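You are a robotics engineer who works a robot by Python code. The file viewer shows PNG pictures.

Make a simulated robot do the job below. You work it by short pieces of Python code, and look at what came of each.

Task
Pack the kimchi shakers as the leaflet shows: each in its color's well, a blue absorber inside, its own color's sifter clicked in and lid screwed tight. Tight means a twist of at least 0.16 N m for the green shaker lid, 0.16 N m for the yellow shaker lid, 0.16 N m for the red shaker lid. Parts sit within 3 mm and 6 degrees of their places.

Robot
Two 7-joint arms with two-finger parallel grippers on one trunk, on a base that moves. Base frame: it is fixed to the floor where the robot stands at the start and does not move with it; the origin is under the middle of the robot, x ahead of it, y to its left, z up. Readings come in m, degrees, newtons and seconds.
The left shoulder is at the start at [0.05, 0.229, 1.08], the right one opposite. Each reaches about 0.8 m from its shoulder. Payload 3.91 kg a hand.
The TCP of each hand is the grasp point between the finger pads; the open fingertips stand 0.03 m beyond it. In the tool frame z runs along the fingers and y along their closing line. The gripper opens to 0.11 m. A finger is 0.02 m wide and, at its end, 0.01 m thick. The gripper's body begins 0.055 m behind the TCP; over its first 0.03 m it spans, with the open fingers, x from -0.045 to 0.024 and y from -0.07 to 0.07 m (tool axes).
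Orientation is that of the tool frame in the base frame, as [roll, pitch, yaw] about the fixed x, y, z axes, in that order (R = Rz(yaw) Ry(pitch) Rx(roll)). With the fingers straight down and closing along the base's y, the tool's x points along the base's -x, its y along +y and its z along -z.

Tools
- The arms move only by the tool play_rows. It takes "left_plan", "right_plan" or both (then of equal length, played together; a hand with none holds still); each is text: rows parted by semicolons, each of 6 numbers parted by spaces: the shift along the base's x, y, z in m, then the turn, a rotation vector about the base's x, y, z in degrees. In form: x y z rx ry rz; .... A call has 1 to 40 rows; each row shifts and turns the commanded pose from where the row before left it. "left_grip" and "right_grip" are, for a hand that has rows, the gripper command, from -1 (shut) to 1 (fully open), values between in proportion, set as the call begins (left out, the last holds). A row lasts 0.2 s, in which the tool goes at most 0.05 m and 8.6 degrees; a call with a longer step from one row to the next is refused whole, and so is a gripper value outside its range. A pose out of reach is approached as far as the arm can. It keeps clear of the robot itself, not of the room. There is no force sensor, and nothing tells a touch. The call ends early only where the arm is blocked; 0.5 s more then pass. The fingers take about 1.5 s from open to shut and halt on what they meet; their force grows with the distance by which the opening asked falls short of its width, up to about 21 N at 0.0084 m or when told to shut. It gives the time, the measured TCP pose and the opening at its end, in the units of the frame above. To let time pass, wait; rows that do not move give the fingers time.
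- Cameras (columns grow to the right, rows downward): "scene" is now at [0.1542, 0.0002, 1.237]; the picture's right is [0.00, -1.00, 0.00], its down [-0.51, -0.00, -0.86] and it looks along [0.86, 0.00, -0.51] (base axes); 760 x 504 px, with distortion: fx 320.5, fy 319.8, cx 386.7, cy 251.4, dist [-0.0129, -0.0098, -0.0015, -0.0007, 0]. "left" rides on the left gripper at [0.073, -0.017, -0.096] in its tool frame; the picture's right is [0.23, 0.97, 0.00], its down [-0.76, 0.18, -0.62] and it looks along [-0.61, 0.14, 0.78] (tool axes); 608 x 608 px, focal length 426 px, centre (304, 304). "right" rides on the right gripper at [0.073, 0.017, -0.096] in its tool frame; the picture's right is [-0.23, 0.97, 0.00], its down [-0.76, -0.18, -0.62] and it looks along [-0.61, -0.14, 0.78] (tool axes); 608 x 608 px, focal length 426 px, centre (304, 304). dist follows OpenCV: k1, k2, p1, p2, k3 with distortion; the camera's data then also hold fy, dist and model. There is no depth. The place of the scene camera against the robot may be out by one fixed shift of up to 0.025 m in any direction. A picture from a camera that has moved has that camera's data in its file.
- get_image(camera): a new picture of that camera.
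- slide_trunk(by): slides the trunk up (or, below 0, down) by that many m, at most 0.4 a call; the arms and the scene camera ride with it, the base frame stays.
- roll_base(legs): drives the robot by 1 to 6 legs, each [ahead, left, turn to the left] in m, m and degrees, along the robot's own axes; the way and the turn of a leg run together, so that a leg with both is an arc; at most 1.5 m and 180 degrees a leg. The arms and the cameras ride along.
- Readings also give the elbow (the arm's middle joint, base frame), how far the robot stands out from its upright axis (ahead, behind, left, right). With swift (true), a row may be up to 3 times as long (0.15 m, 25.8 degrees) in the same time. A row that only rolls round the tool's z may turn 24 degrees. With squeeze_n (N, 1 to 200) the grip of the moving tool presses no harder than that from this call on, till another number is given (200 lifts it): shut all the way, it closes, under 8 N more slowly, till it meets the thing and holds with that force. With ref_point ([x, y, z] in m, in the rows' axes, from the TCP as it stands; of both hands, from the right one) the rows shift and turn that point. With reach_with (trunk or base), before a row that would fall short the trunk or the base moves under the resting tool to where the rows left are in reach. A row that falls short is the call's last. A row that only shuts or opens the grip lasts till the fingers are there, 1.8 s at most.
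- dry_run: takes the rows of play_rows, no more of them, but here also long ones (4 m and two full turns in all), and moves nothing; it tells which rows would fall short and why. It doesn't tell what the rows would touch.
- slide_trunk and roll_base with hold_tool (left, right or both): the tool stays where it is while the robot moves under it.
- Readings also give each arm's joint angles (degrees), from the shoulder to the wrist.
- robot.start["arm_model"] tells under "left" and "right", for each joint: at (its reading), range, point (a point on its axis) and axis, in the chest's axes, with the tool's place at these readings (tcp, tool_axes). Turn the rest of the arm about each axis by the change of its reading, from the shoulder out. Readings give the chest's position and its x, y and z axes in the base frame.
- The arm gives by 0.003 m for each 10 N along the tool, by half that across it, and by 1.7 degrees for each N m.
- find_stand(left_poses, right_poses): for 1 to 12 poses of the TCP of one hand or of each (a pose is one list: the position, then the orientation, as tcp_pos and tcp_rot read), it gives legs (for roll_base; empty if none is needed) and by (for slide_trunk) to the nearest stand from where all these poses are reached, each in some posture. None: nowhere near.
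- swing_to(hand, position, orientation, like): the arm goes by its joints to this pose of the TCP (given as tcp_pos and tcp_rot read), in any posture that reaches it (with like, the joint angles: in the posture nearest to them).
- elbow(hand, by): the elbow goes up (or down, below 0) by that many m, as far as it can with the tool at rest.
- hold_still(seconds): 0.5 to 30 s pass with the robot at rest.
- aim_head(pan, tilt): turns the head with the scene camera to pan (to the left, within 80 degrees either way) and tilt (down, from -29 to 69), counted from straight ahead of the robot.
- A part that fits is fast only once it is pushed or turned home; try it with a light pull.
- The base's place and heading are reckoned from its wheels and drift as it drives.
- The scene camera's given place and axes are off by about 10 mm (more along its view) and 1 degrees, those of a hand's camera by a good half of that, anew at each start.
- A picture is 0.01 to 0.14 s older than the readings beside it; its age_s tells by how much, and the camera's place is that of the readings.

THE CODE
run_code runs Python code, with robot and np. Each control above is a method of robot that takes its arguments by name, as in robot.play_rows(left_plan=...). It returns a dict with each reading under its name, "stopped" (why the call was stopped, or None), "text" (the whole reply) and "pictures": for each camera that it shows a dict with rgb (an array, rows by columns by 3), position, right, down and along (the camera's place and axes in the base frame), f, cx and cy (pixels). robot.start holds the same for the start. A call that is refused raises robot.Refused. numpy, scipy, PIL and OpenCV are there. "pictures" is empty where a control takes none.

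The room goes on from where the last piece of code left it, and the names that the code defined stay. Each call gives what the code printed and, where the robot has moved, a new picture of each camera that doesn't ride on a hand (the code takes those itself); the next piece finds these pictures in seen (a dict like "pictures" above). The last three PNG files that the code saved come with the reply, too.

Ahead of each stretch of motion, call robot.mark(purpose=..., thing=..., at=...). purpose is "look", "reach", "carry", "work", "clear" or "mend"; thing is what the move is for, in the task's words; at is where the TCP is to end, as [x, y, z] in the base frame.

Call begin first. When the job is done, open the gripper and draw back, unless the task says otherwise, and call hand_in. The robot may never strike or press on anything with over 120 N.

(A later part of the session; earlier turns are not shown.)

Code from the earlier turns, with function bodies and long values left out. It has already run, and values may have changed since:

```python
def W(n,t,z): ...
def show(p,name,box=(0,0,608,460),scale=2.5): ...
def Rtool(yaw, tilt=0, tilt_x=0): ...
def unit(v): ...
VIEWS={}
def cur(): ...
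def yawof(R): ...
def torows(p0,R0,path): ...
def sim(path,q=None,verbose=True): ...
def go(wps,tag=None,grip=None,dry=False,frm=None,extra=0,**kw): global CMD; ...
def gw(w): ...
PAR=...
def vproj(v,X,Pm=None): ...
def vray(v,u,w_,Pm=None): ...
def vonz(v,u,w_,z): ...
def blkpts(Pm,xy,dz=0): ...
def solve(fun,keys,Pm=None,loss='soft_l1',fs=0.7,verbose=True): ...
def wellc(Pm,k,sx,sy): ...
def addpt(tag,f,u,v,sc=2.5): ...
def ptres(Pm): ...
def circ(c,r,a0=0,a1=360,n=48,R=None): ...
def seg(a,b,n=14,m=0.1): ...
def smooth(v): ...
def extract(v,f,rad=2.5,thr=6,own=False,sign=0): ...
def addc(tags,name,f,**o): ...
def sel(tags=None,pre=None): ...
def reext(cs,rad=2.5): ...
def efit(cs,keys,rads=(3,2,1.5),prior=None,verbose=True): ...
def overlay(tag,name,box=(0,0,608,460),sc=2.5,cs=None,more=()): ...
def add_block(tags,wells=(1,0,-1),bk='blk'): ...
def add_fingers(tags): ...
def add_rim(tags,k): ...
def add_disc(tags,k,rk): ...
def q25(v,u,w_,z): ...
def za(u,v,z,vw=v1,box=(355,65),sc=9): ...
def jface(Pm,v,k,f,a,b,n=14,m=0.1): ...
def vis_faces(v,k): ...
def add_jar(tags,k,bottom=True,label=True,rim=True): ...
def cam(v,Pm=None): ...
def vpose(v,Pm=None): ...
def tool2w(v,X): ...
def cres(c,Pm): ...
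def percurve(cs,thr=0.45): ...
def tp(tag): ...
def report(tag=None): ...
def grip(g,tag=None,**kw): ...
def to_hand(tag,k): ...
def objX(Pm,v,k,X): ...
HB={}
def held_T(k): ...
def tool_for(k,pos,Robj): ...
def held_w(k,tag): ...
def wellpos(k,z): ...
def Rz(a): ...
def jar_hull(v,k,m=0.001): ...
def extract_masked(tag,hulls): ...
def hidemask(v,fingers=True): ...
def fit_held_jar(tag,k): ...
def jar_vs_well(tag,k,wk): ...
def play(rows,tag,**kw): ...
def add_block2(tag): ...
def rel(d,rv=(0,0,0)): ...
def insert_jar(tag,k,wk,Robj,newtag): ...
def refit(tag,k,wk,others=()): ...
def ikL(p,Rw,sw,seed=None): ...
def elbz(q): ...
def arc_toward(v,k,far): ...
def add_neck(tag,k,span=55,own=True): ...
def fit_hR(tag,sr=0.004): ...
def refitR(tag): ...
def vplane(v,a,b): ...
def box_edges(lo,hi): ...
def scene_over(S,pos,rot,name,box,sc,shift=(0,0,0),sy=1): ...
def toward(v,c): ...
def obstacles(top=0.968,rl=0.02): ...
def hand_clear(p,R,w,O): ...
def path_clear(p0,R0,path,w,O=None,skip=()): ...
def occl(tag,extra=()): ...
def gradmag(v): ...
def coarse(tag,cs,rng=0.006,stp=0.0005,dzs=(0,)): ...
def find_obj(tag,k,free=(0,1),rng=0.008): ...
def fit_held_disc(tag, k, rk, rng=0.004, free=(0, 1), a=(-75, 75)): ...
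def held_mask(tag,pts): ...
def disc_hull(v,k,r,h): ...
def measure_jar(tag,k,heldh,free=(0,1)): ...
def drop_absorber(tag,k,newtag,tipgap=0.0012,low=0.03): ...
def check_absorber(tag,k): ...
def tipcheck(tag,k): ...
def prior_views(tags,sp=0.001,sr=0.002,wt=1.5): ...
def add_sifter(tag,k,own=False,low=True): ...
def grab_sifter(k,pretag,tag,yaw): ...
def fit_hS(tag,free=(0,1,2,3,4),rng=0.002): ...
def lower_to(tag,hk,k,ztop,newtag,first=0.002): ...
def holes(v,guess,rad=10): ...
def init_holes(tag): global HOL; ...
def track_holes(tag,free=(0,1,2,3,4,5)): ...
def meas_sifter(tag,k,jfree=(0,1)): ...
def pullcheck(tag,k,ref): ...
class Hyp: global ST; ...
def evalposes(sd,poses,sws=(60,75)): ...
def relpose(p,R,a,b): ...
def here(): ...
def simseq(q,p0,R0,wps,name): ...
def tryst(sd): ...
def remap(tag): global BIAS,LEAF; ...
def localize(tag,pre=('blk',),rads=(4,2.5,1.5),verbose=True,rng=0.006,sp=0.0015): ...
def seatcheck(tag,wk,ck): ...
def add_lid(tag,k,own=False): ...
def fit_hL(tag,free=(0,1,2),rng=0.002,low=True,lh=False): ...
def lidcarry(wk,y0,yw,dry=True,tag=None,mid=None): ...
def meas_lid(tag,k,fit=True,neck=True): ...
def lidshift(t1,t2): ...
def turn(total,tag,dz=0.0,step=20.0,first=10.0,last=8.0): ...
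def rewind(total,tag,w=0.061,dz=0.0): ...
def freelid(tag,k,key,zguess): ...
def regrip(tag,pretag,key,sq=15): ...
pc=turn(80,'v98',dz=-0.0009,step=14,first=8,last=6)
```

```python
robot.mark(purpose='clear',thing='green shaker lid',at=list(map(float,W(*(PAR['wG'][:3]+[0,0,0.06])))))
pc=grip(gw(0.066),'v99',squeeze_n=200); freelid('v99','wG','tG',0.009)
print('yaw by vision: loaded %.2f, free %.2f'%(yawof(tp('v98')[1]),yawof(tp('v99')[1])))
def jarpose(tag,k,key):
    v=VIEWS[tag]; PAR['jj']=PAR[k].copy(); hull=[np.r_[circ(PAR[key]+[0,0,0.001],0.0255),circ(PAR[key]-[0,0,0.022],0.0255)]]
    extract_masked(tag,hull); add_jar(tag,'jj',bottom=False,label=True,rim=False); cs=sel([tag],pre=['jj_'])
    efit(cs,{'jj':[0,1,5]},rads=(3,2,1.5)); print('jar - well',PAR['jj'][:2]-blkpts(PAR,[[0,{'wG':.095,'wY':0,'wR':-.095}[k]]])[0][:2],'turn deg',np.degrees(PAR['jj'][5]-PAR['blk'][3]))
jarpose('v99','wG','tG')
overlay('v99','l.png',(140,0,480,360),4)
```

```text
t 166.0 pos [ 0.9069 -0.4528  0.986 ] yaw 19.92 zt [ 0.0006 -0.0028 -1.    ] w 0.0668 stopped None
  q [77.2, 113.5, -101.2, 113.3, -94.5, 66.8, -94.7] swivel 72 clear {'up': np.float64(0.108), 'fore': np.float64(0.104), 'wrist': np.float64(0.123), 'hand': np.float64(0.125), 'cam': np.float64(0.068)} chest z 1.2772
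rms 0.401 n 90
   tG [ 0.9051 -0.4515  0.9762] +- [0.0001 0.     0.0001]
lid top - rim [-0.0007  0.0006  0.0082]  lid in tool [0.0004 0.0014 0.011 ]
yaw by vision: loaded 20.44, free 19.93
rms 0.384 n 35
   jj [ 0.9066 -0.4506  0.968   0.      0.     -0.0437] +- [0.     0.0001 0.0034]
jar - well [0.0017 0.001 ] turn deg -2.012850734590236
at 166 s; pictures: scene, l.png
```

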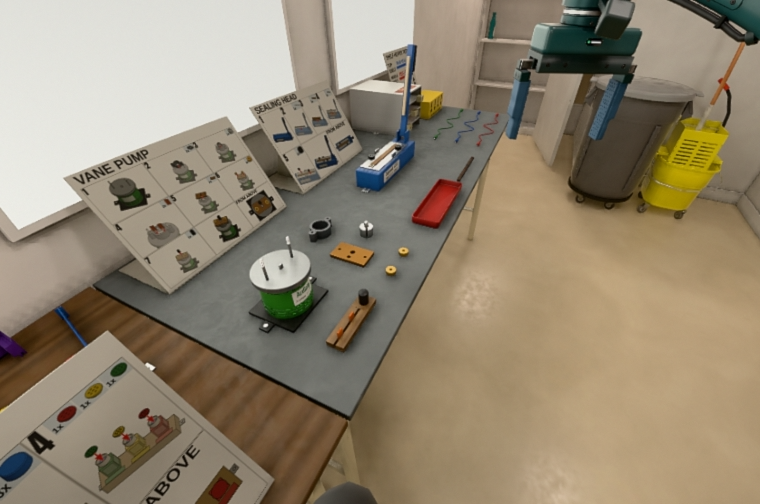

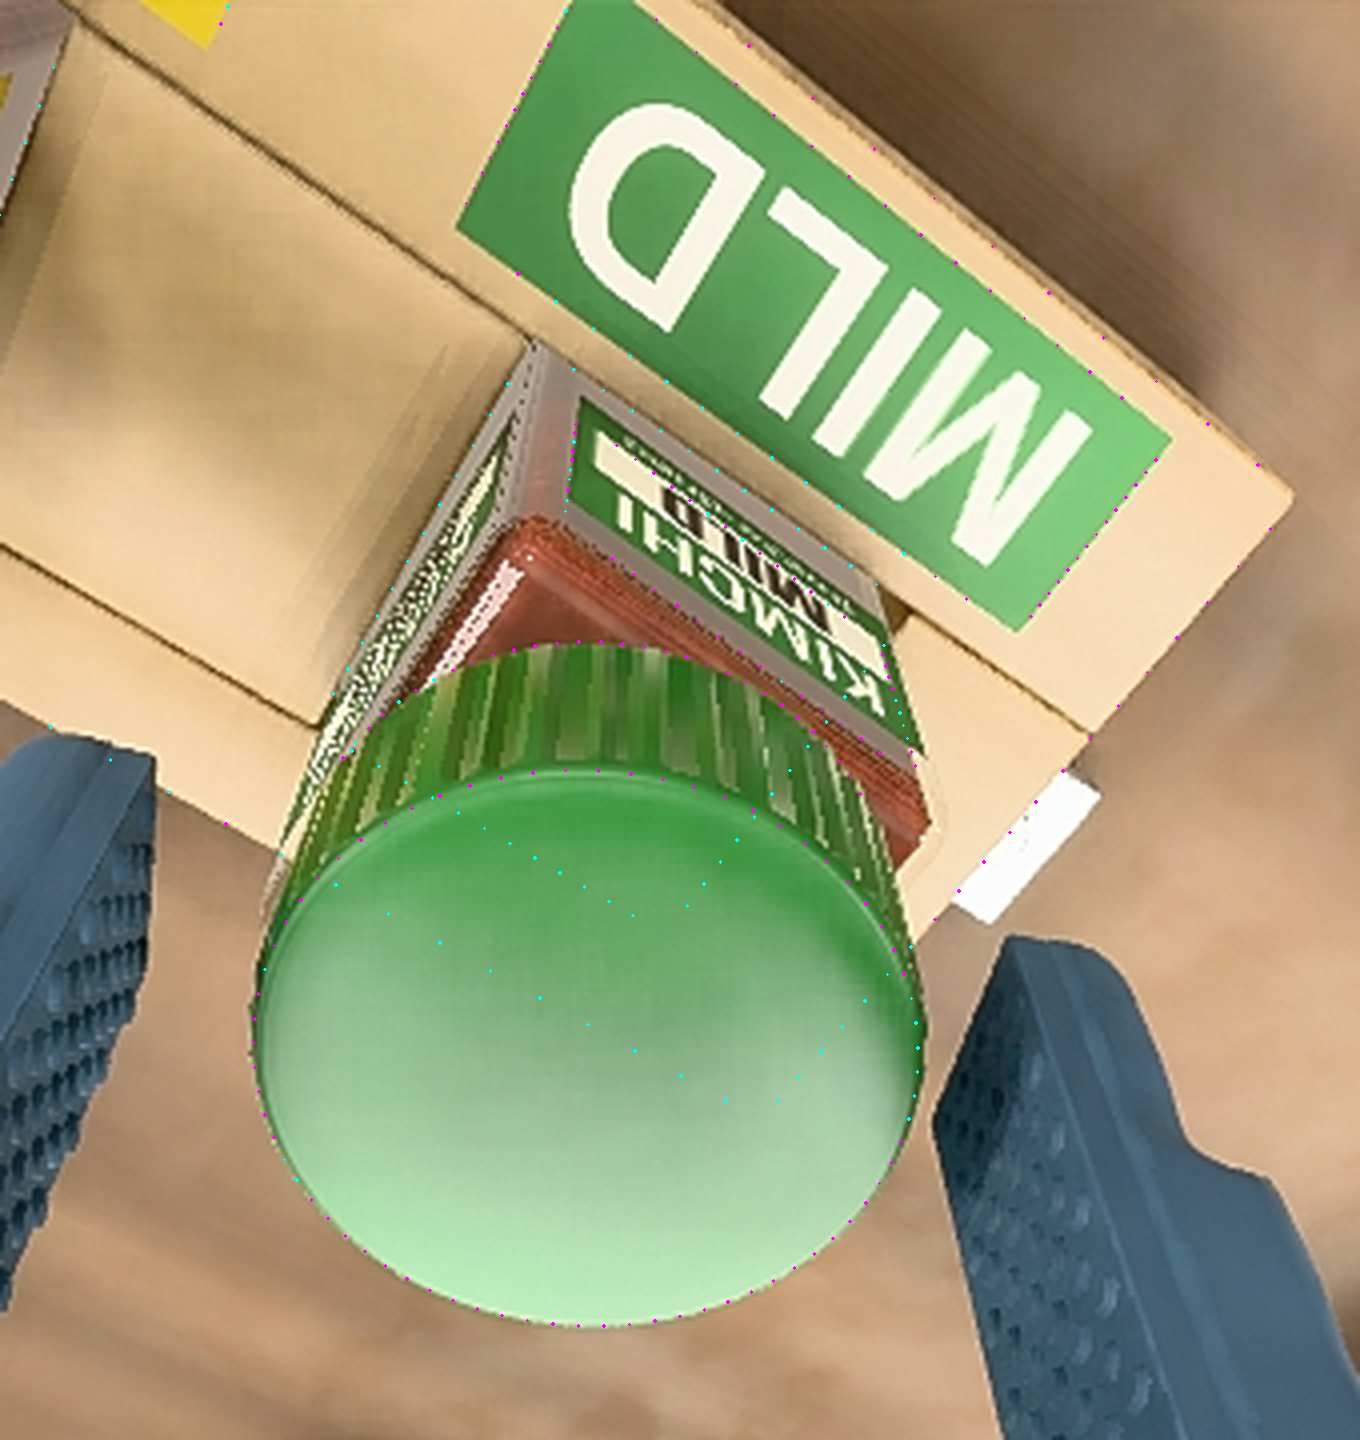

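```python
def tolid(lk,y0,y1,tag,dry=False):
    p0,R0,_=cur(); L=PAR[lk][:3]; u=unit((L-p0)*[1,1,0])
    wps=[(p0+[0,0,0.04]+u*0.003,Rtool(y0+10)),((p0+L)/2*[1,1,0]+[0,0,1.022],Rtool(y0+(y1-y0)*0.5)),(L-u*0.012+[0,0,0.075],Rtool(y1-12)),(L+[0,0,0.040],Rtool(y1))]
    path=go(wps,dry=True,blend=0.02,ang=8.4); path_clear(p0,R0,path,0.066,obstacles(0.977,0.025))
    sim([(L+[0,0,0.012],Rtool(y1))],sim(path,verbose=False))
    if dry: return
    return go(wps,tag,blend=0.02,ang=8.4)
def seelid(tag,lk,rng=0.007):
    k=lk+'2'
    if k not in PAR: PAR[k]=PAR[lk].copy()
    add_lid(tag,k); cs=sel([tag],pre=[k+'_t']); d,sc,n=coarse(tag,cs,rng); PAR[k]+=d; efit(cs,{k:None},verbose=False)
    cs=sel([tag],pre=[k+'_']); efit(cs,{k:None}); p,R=tp(tag); x=R.inv().apply(PAR[k]-p); print('lid in tool',x); return x
tolid('lY',20,140,None,dry=True)
robot.mark(purpose='reach',thing='yellow shaker lid',at=list(map(float,W(*(PAR['lY']+[0,0,0.012])))))
pc=tolid('lY',20,140,'v100'); show(pc,'l.png'); seelid('v100','lY'); overlay('v100','m.png',(190,110,380,310),6)
```

```text
sim: rows 16 worst (np.float64(0.073), 'cam', 0) q [  74.   90. -116.   52.  -61.   58.  -21.] swivel 51
every row is in reach
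hand clearance {'leaf': 0.079, 'rib': 0.134, 'wG': 0.008, 'wY': 0.022, 'wR': 0.113, 'blk': 0.067}
sim: rows 1 worst (np.float64(0.076), 'up', 0) q [  69.   85. -120.   48.  -52.   53.  -25.] swivel 42
sim: rows 16 worst (np.float64(0.073), 'cam', 0) q [  74.   90. -116.   52.  -61.   58.  -21.] swivel 51
every row is in reach
hand clearance {'leaf': 0.079, 'rib': 0.134, 'wG': 0.008, 'wY': 0.022, 'wR': 0.113, 'blk': 0.067}
sim: rows 1 worst (np.float64(0.076), 'up', 0) q [  69.   85. -120.   48.  -52.   53.  -25.] swivel 42
t 169.7 pos [ 1.0926 -0.3792  0.9215] yaw 139.84 zt [-0.0036  0.0042 -1.    ] w 0.0668 stopped None
  q [69.0, 89.9, -110.5, 52.3, -61.7, 58.6, -20.5] swivel 51 clear {'up': np.float64(0.081), 'fore': np.float64(0.122), 'wrist': np.float64(0.307), 'hand': np.float64(0.293), 'cam': np.float64(0.381)} chest z 1.2742
  err [0.0018 0.0014 0.    ] [ 0.242   0.2067 -0.1643]
rms 0.493 n 96
   lY2 [ 1.0939 -0.3791  0.8816] +- [0.0001 0.0001 0.0002]
lid in tool [ 0.0011 -0.0009  0.0399]
at 170 s; pictures: scene, l.png, m.png
```

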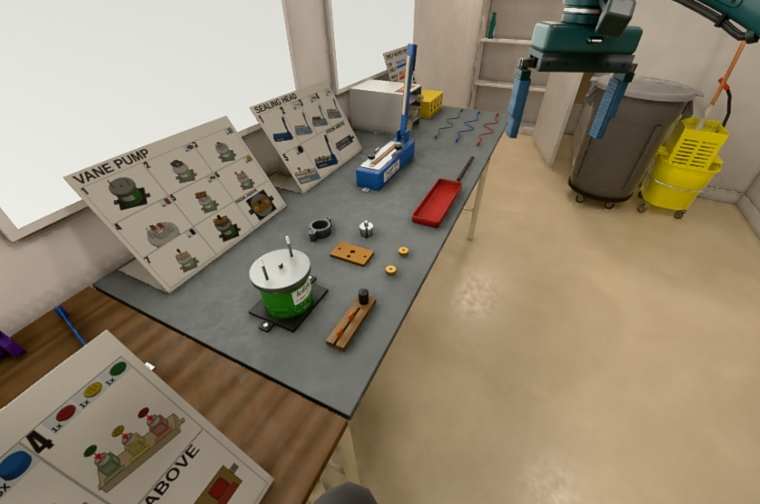

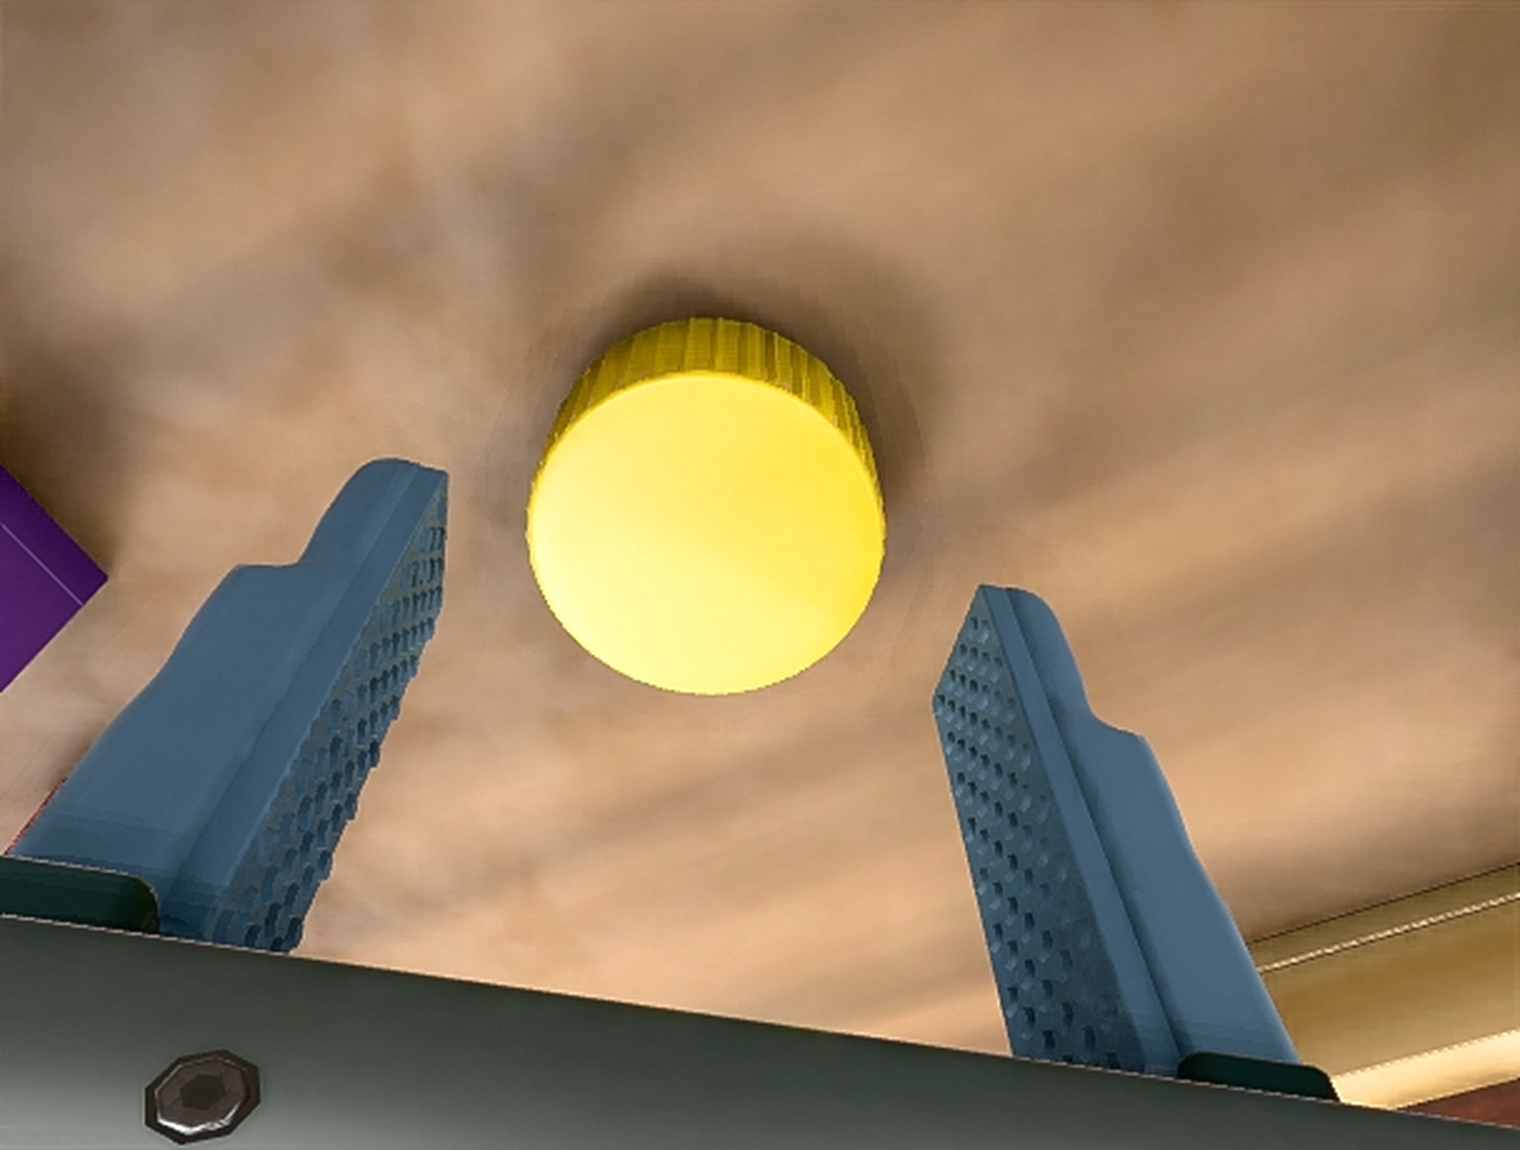

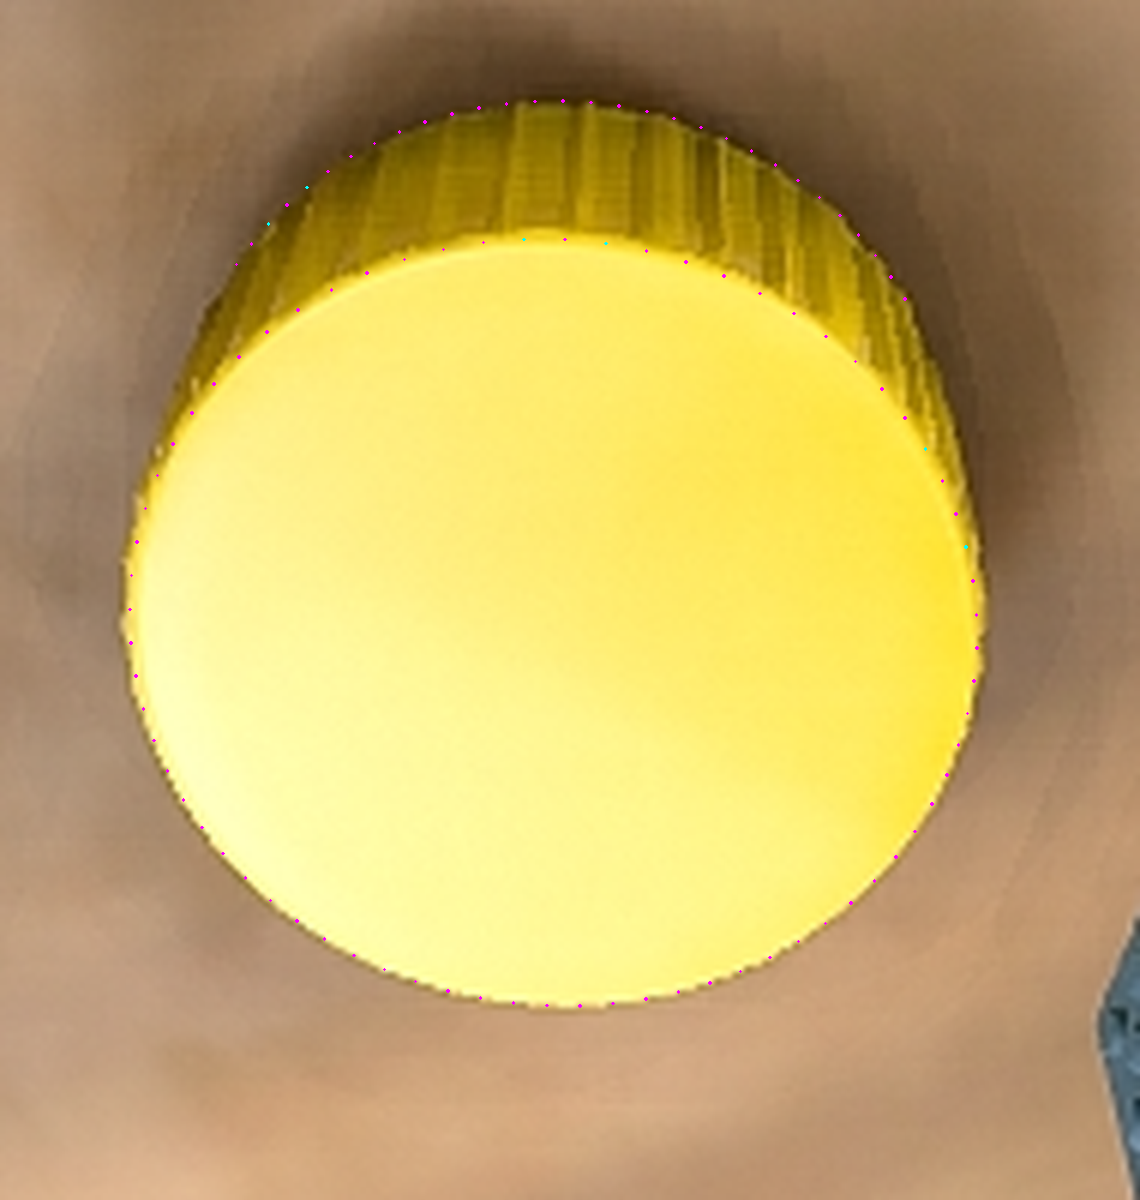

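```python
def downlid(lk,tag,newtag,yaw,dx=-0.0003):
    p,R=tp(tag); d=PAR[lk+'2']+[0,0,0.0120]+R.apply([dx,0,0])*[1,1,0]-p; print(d)
    rv=(Rtool(yaw)*R.inv()).as_rotvec(degrees=True)*0.6; rv[2]=0
    return play([rel([d[0],d[1],d[2]*0.35],rv),rel([0,0,d[2]*0.42]),rel([0,0,d[2]*0.23])],newtag)
pc=downlid('lY','v100','v101',140); show(pc,'l.png'); x=seelid('v101','lY',0.003)
```

```text
[ 0.001   0.0004 -0.0279]
t 170.6 pos [ 1.0937 -0.3789  0.8939] yaw 139.81 zt [ 0.0004 -0.0036 -1.    ] w 0.0668 stopped None
  q [63.9, 85.8, -113.3, 47.7, -52.8, 54.3, -24.9] swivel 44 clear {'up': np.float64(0.073), 'fore': np.float64(0.116), 'wrist': np.float64(0.309), 'hand': np.float64(0.303), 'cam': np.float64(0.387)} chest z 1.2742
rms 0.399 n 94
   lY2 [ 1.0936 -0.3787  0.8813] +- [0.     0.     0.0001]
lid in tool [-0.0003 -0.0001  0.0126]
at 171 s; pictures: scene, l.png
```

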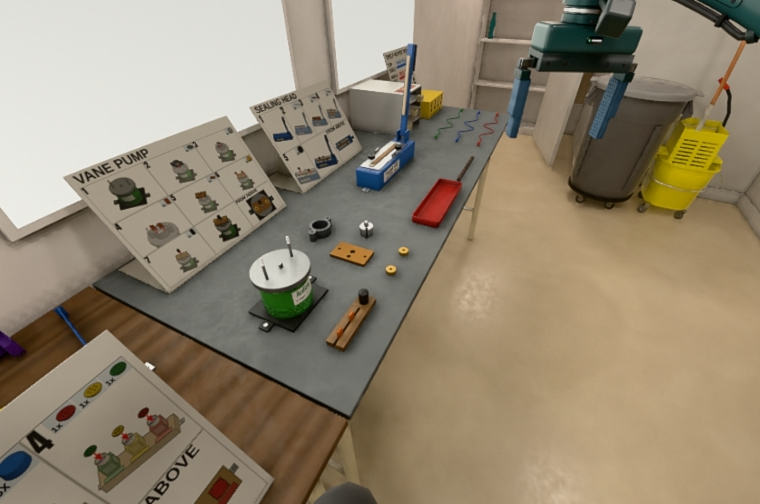

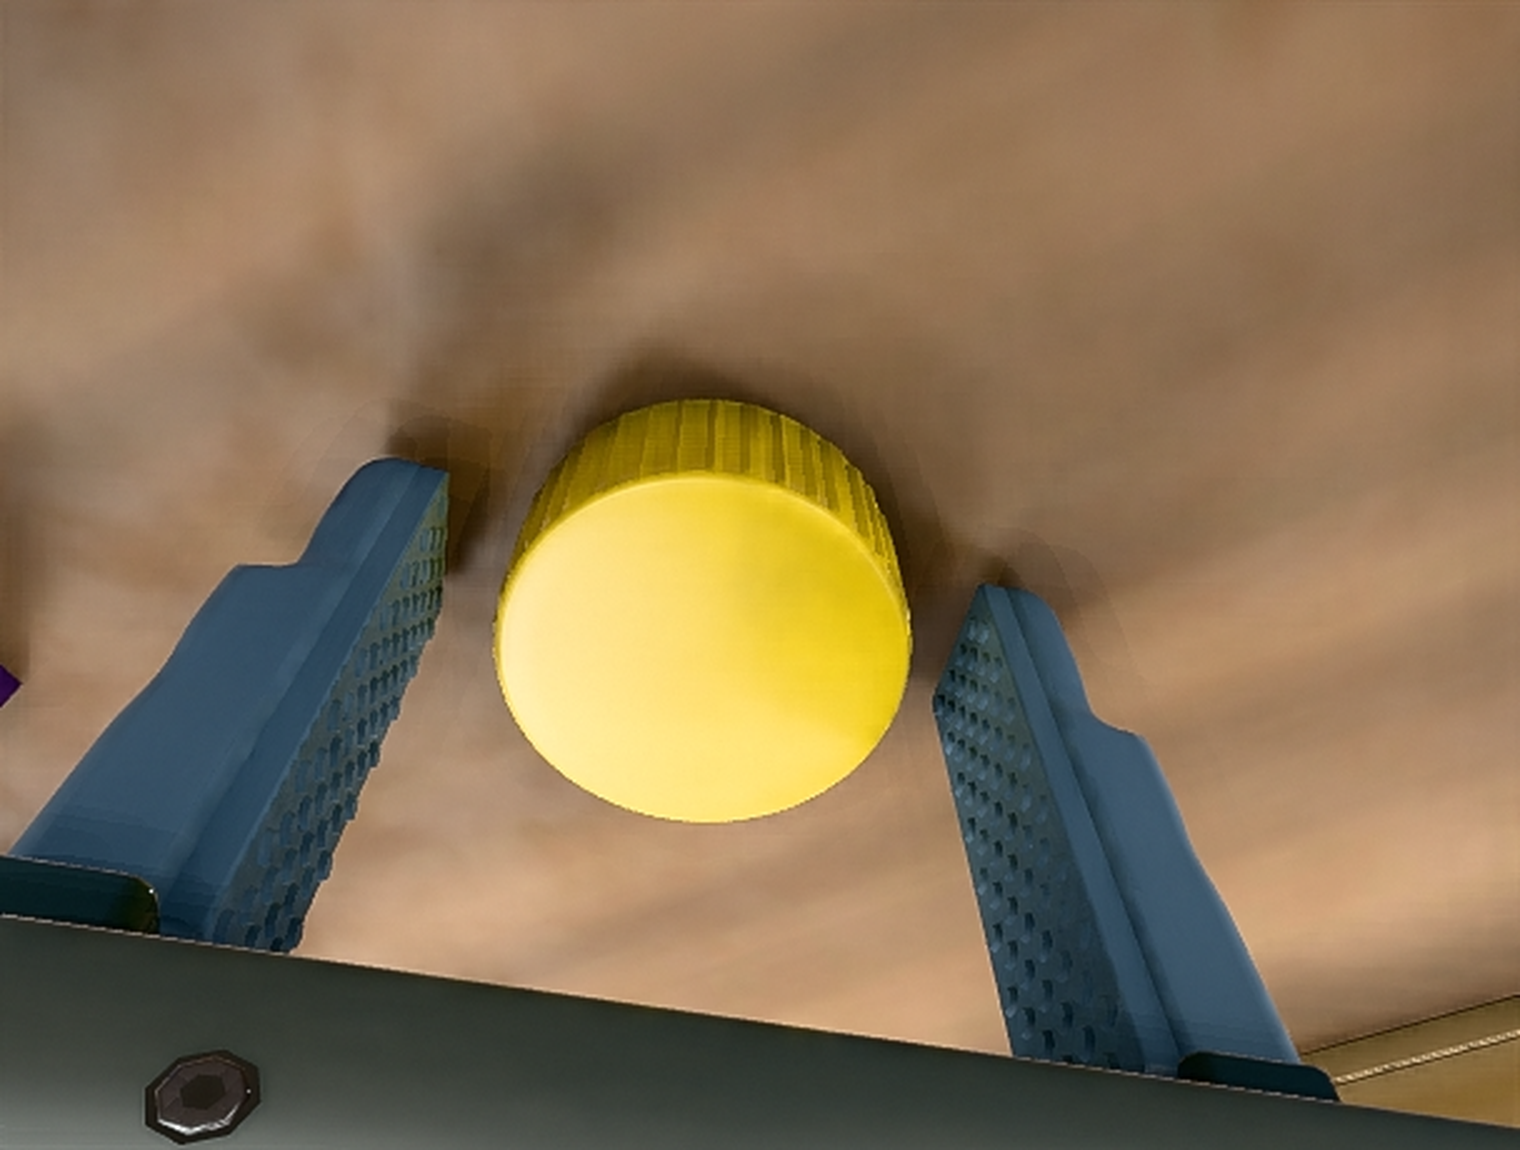

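```python
regrip('v102','v101','lY2',sq=200)
v=VIEWS['v99']; print('wY',PAR['wY'])
path=lidcarry('wY',140,264)
for p,R in path:
    c=p+R.apply([0,0,0.034]); print(p.round(3),'bottom above tops %.3f'%(c[2]-0.977),'dist to G %.3f Y %.3f'%(np.linalg.norm(c[:2]-PAR['wG'][:2]),np.linalg.norm(c[:2]-PAR['wY'][:2])))
```

```text
t 171.6 pos [ 1.0948 -0.3777  0.8938] yaw 139.96 zt [ 0.0004 -0.004  -1.    ] w 0.0479 stopped None
  q [63.8, 85.9, -113.3, 47.9, -52.8, 54.2, -24.9] swivel 44 clear {'up': np.float64(0.073), 'fore': np.float64(0.116), 'wrist': np.float64(0.309), 'hand': np.float64(0.303), 'cam': np.float64(0.387)} chest z 1.2742
rms 0.515 n 101
   hL [0.0008 0.     0.0128 0.     0.     0.    ] +- [0.0001 0.     0.0001]
    v102 hL_n 31 mean 0.61 rms 0.85
wY [ 0.9041 -0.547   0.968   0.      0.     -0.0101]
sim: rows 16 worst (np.float64(0.079), 'up', 0) q [ 74.  99. -90. 111. -93.  75. 162.] swivel 79
every row is in reach
hand clearance {'leaf': 0.113, 'rib': 0.14, 'wG': 0.018, 'wY': 0.006, 'wR': 0.06, 'blk': 0.087}
[ 0.9039 -0.5478  1.0124] [ 0.0027  0.0024 -1.    ]
[ 1.093 -0.379  0.914] bottom above tops -0.097 dist to G 0.201 Y 0.252
[ 1.084 -0.387  0.936] bottom above tops -0.075 dist to G 0.190 Y 0.241
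[ 1.072 -0.398  0.948] bottom above tops -0.063 dist to G 0.174 Y 0.224
[ 1.059 -0.41   0.959] bottom above tops -0.052 dist to G 0.159 Y 0.207
[ 1.046 -0.421  0.971] bottom above tops -0.040 dist to G 0.144 Y 0.190
[ 1.033 -0.432  0.983] bottom above tops -0.028 dist to G 0.129 Y 0.173
[ 1.021 -0.444  0.995] bottom above tops -0.016 dist to G 0.115 Y 0.156
[ 1.008 -0.455  1.007] bottom above tops -0.004 dist to G 0.102 Y 0.139
[ 0.994 -0.467  1.016] bottom above tops 0.005 dist to G 0.090 Y 0.121
[ 0.979 -0.481  1.019] bottom above tops 0.008 dist to G 0.079 Y 0.101
[ 0.964 -0.494  1.021] bottom above tops 0.010 dist to G 0.072 Y 0.080
[ 0.949 -0.507  1.024] bottom above tops 0.013 dist to G 0.070 Y 0.060
[ 0.934 -0.521  1.027] bottom above tops 0.016 dist to G 0.074 Y 0.040
[ 0.92  -0.534  1.029] bottom above tops 0.018 dist to G 0.083 Y 0.020
[ 0.908 -0.545  1.02 ] bottom above tops 0.009 dist to G 0.092 Y 0.004
[ 0.904 -0.548  1.012] bottom above tops 0.001 dist to G 0.096 Y 0.001
at 172 s; pictures: scene
```

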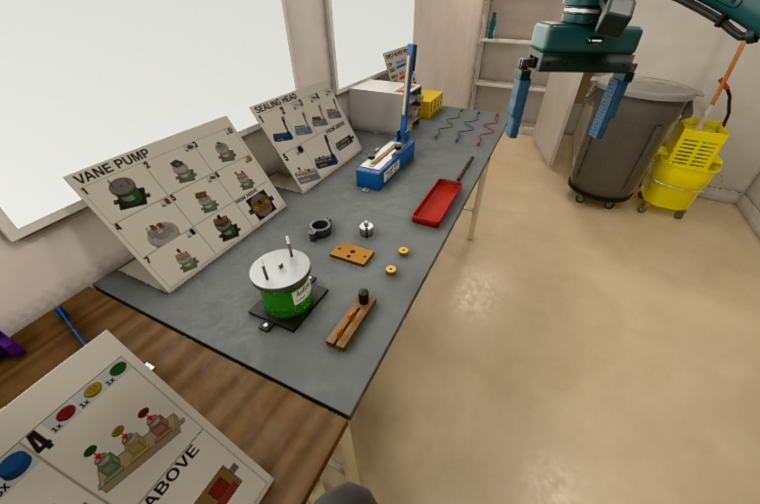

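```python
def lidcarry(wk,lk,y0,yw,dry=True,tag=None,zmid=1.02,gap=0.0045):
    pr,R0,_=cur(); p0=PAR[lk][:3]-R0.apply(PAR['hL'][:3]); print('map - reading',p0-pr)
    ph,Rh=tool_for('hL',PAR[wk][:3]+[0,0,0.005+gap+PAR['lh'][0]],Rz(yw)); u=unit((ph-p0)*[1,1,0])
    wps=[(p0+[0,0,0.035]+u*0.004,Rtool(y0+8)),((p0+ph)/2*[1,1,0]+[0,0,zmid],Rtool(y0+(yw-y0)*0.55)),(ph-u*0.012+[0,0,0.018],Rtool(yw-8)),(ph,Rh)]
    if dry:
        path=go(wps,dry=True,blend=0.02,ang=8.4,frm=(p0,R0)); path_clear(p0,R0,path,0.05,obstacles(0.977,0.025)); return path
    return go(wps,tag,blend=0.02,ang=8.4,frm=(p0,R0))
robot.mark(purpose='carry',thing='yellow shaker lid',at=list(map(float,W(*(PAR['wY'][:3]+[0,0,0.026])))))
pc=lidcarry('wY','lY',140,265,dry=False,tag='v103'); show(pc,'l.png')
h0=PAR['hL'].copy(); BIAS=np.zeros(3); meas_lid('v103','wY'); overlay('v103','m.png',(140,0,440,340),4)
```

```text
map - reading [-0.0045 -0.0023  0.0004]
t 175.3 pos [ 0.9058 -0.5459  1.0106] yaw -95.27 zt [-0.0006 -0.0016 -1.    ] w 0.0479 stopped None
  q [77.6, 99.1, -93.1, 110.4, -93.7, 74.9, 161.7] swivel 79 clear {'up': np.float64(0.093), 'fore': np.float64(0.122), 'wrist': np.float64(0.123), 'hand': np.float64(0.102), 'cam': np.float64(0.133)} chest z 1.2746
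  err [ 0.0019  0.002  -0.0013] [-0.2263  0.1844 -0.2738]
rms 0.730 n 97
   hL [ 0.0013 -0.      0.0121  0.      0.      0.    ] +- [0.0001 0.0001 0.0002]
    v103 hL_low 26 mean -1.28 rms 1.31
rms 0.162 n 125
   d_v103 [ 0.     -0.0028  0.0007  0.0008 -0.0002 -0.    ] +- [0.0001 0.     0.0001 0.0004 0.0004 0.0003]
rms 0.119 n 12
   wY [ 0.9046 -0.5471  0.968   0.      0.     -0.0101] +- [0.0001 0.    ]
lid top - rim [ 0.0013 -0.0003  0.0312] tilt [-0.157  -0.1949] axis [0.003  0.0031 1.    ] tcp z 1.0113
at 175 s; pictures: scene, l.png, m.png
```

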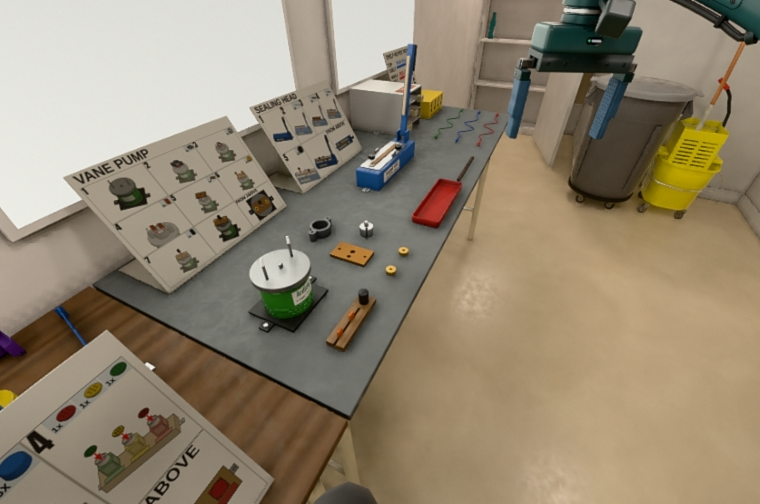

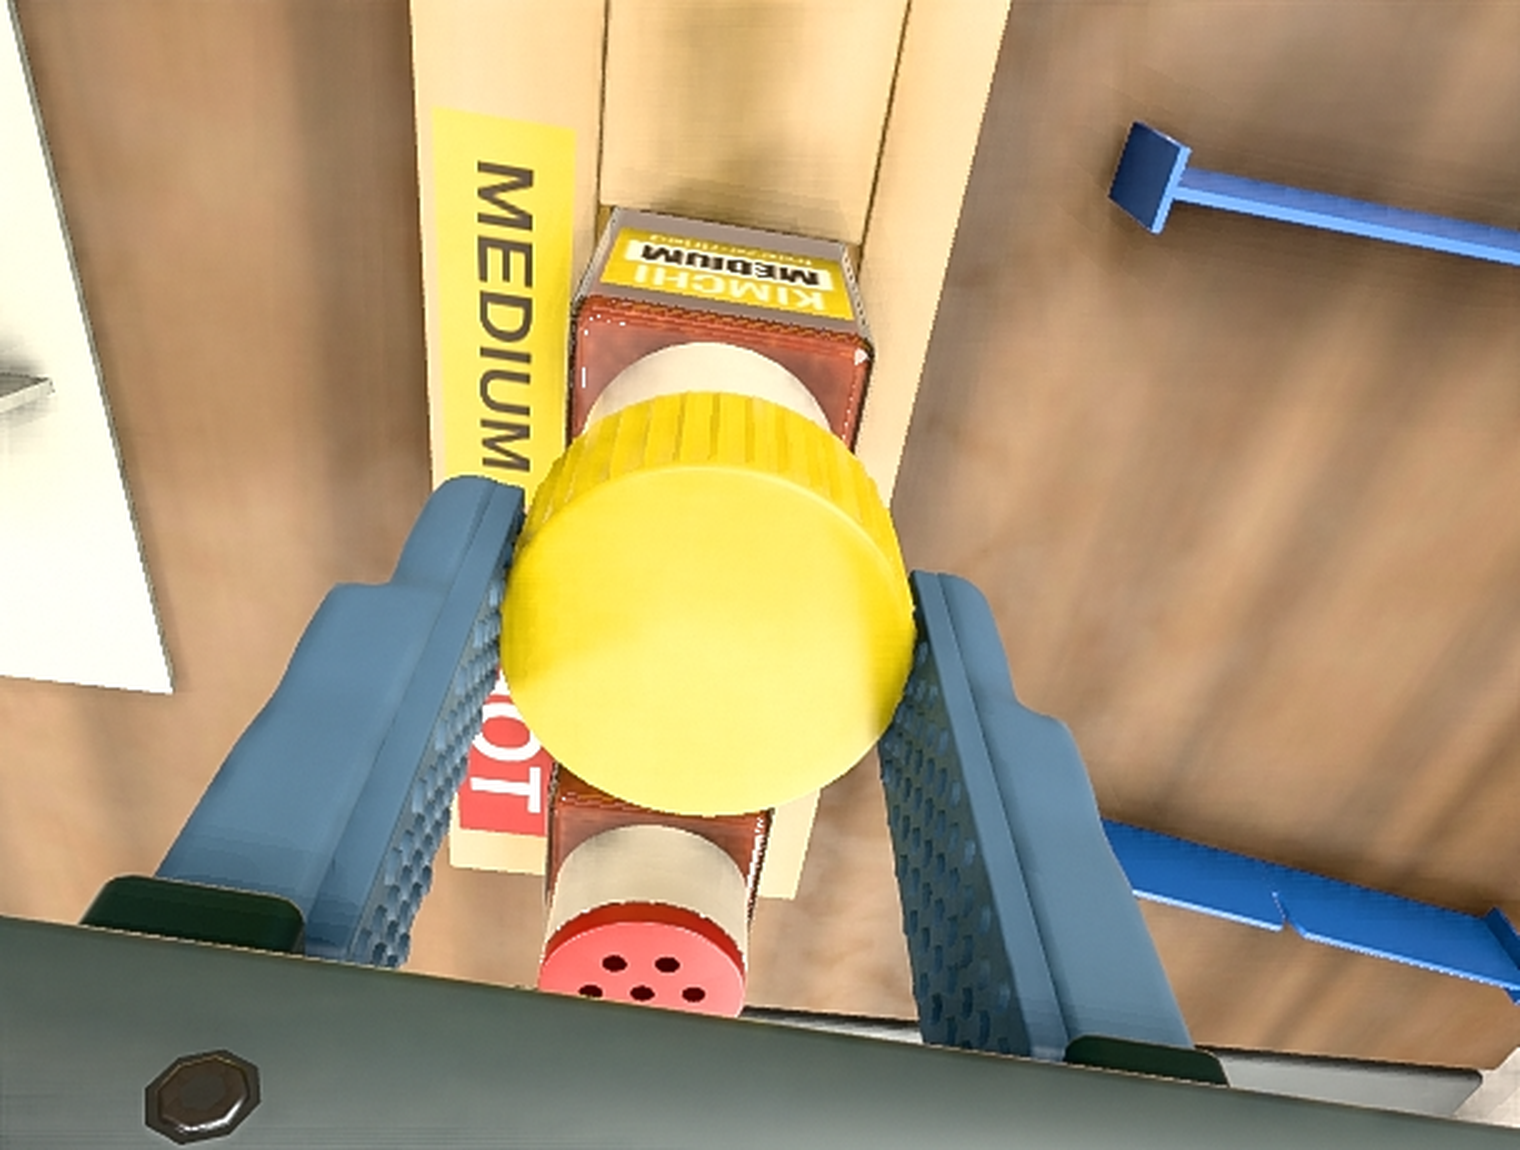

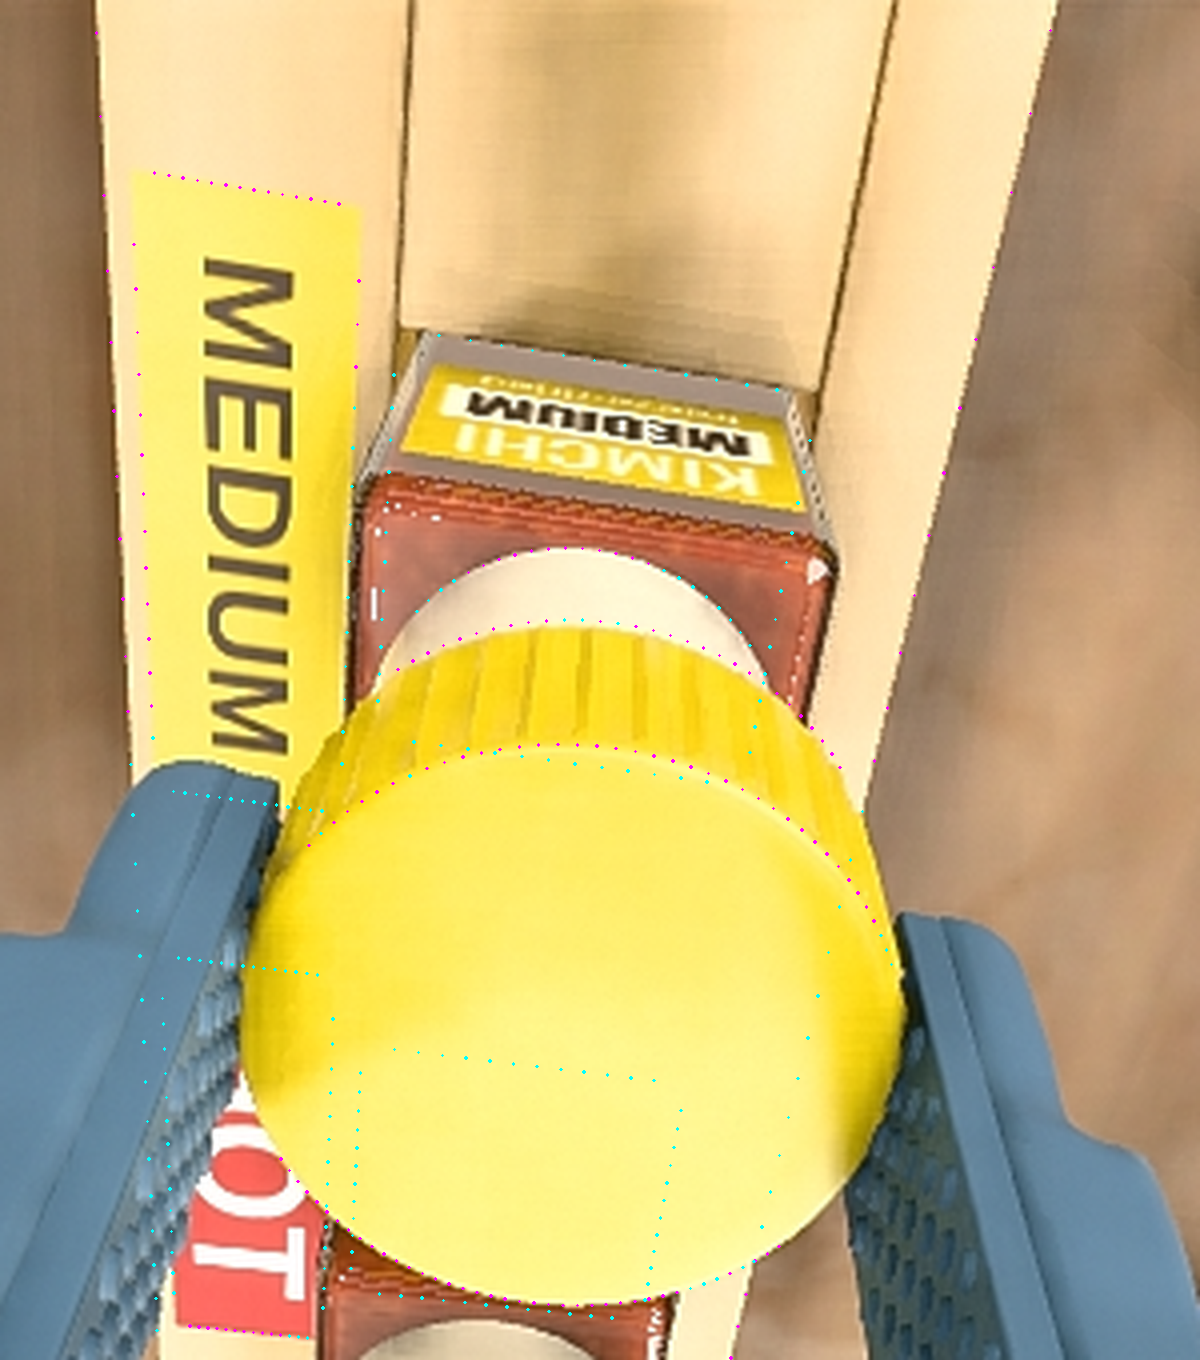

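```python
PAR['hL']=h0.copy(); PAR['hL'][0]=0.0009; PAR['hL'][2]=0.0126
def onto(tag,wk,newtag,ztop=0.0195):
    global BIAS
    BIAS=PAR['d_'+tag][:3].copy(); hp,hR=held_w('hL',tag); d=PAR[wk][:3]+[0,0,ztop]-hp; print(d)
    ax=hR.apply([0,0,1]); rv=np.degrees(np.cross(ax,[0,0,1]))*0.5
    pc=play([rel([d[0],d[1],-0.0012],rv),rel([0,0,(d[2]+0.0012)*0.45]),rel([0,0,(d[2]+0.0012)*0.55])],newtag)
    meas_lid(newtag,wk,fit=False,neck=False); print('asked down',-d[2],'went down',tp(tag)[0][2]-tp(newtag)[0][2]); return pc
pc=onto('v103','wY','v104'); show(pc,'l.png',(140,0,440,340),4)
```

```text
[-0.0014  0.0007 -0.0112]
t 176.5 pos [ 0.905  -0.5455  1.0005] yaw -94.90 zt [ 0.0044  0.0009 -1.    ] w 0.0479 stopped None
  q [76.4, 98.8, -94.1, 110.5, -94.7, 72.9, 162.7] swivel 78 clear {'up': np.float64(0.093), 'fore': np.float64(0.119), 'wrist': np.float64(0.121), 'hand': np.float64(0.1), 'cam': np.float64(0.13)} chest z 1.2746
rms 0.147 n 123
   d_v104 [-0.0012 -0.0021 -0.      0.0009 -0.0001 -0.0005] +- [0.     0.     0.0001 0.0004 0.0004 0.0003]
lid top - rim [-0.0006  0.0004  0.0198] tilt [ 0.1102 -0.0227] axis [-0.0019  0.0006  1.    ] tcp z 1.0004
asked down 0.011212496778914227 went down 0.010881179868516888
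at 176 s; pictures: scene, l.png
```

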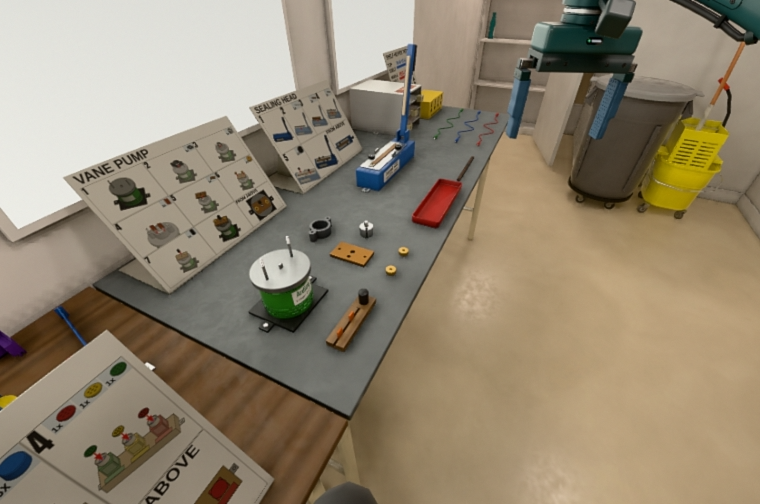

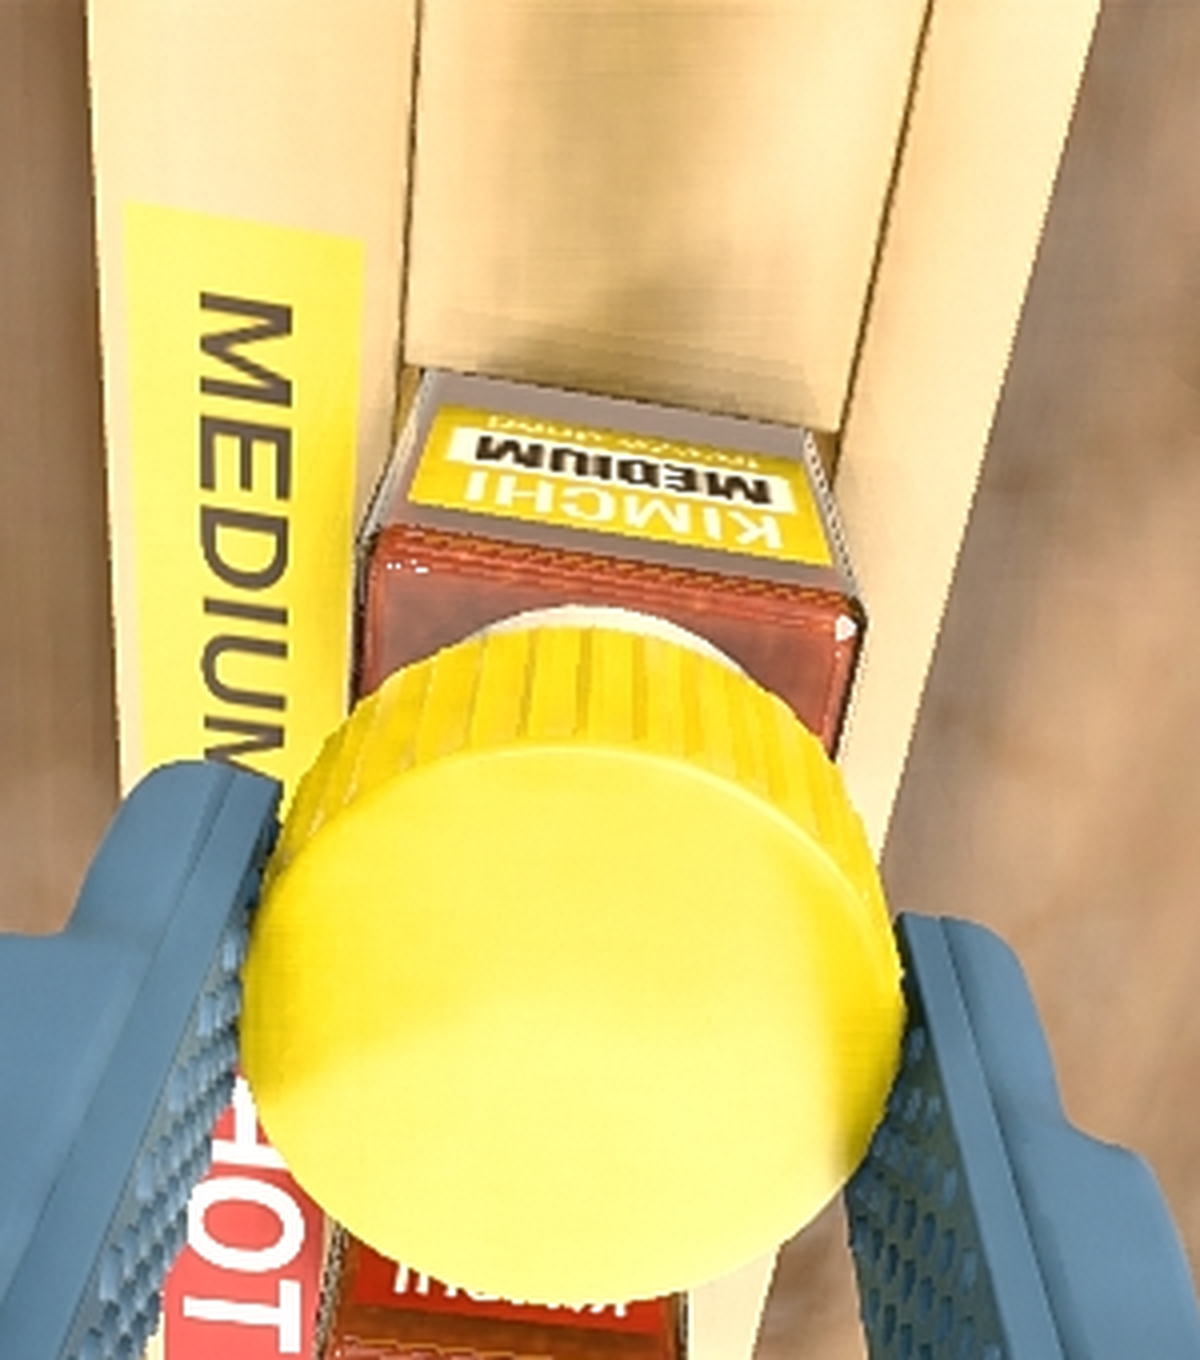

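```python
def turn(total,tag,dz=0.0,step=20.0,first=10.0,last=8.0,orbit=True):
    n=max(0,int(np.ceil((total-first-last)/step))); a=[first]+[(total-first-last)/max(n,1)]*n+[last] if total>first+last else [total/2]*2
    R=cur()[1]; y0=yawof(R); q0=ST['left_joint angles'][6]; e=R.apply([PAR['hL'][0],0,0])*[1,1,0]*orbit; rows=[]
    for x in a:
        e1=Rz(-x).apply(e); rows.append(rel(e-e1+[0,0,dz*x/total],(0,0,-x))); e=e1
    pc=play(rows,tag)
    y1=yawof(cur()[1]); print('asked',total,'turned %.2f'%(total+((y0-y1-total+180)%360-180)),'j7 by %.1f'%(q0-ST['left_joint angles'][6])); return pc
def seat(tag,wk,newtag):
    global BIAS
    BIAS=PAR['d_'+tag][:3].copy(); hp,hR=held_w('hL',tag); d=PAR[wk][:3]+[0,0,0.0087]-hp; print(d)
    pc=play([rel([d[0]*0.6,d[1]*0.6,d[2]*0.38]),rel([0,0,d[2]*0.38]),rel([0,0,d[2]*0.24])],newtag)
    meas_lid(newtag,wk,fit=False,neck=False); hp,hR=held_w('hL',newtag); return hp-PAR[wk][:3]
o=seat('v104','wY','v105'); lidshift('v104','v105')
if 0.0118<o[2]<0.0142 and np.hypot(*o[:2])<0.0015:
    robot.mark(purpose='work',thing='yellow shaker lid',at=list(map(float,W(*(PAR['wY'][:3]+[0,0,0.021])))))
    pc=turn(326,'v106',step=21); show(pc,'l.png'); BIAS=np.zeros(3); meas_lid('v106','wY',fit=False,neck=False); lidshift('v105','v106')
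else: show(VIEWS['v105']['pic'],'l.png',(140,0,440,340),4)
```

```text
[ 0.0006 -0.0004 -0.0111]
t 177.4 pos [ 0.9054 -0.5465  0.9924] yaw -94.96 zt [ 0.0036  0.0009 -1.    ] w 0.0479 stopped None
  q [75.7, 98.1, -94.7, 109.8, -95.0, 71.7, 162.8] swivel 77 clear {'up': np.float64(0.093), 'fore': np.float64(0.117), 'wrist': np.float64(0.121), 'hand': np.float64(0.101), 'cam': np.float64(0.13)} chest z 1.2753
rms 0.217 n 123
   d_v105 [-0.0011 -0.0019  0.0016  0.0014 -0.0003 -0.0003] +- [0.0001 0.     0.0001 0.0005 0.0004 0.0003]
lid top - rim [-0.0001 -0.0004  0.0133] tilt [ 0.0737 -0.0013] axis [-0.0013  0.0001  1.    ] tcp z 0.9939
ribs: best shift 0.00 deg (0.94), at 0: 0.94
t 181.2 pos [ 0.9061 -0.5453  0.9895] yaw -61.14 zt [ 0.004  -0.0004 -1.    ] w 0.0479 stopped None
  q [74.9, 98.2, -94.4, 109.7, -94.9, 71.1, -163.7] swivel 77 clear {'up': np.float64(0.093), 'fore': np.float64(0.116), 'wrist': np.float64(0.121), 'hand': np.float64(0.1), 'cam': np.float64(0.08)} chest z 1.2743
asked 326 turned 326.18 j7 by 326.5
rms 0.159 n 160
   d_v106 [-0.0018 -0.002   0.0006  0.0008 -0.0005 -0.0002] +- [0.     0.     0.0001 0.0004 0.0004 0.0002]
lid top - rim [-0.0006  0.0006  0.0095] tilt [ 0.0976 -0.2537] axis [-0.0036  0.0031  1.    ] tcp z 0.9901
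ribs: best shift 0.25 deg (0.67), at 0: 0.67
at 181 s; pictures: scene, l.png
```

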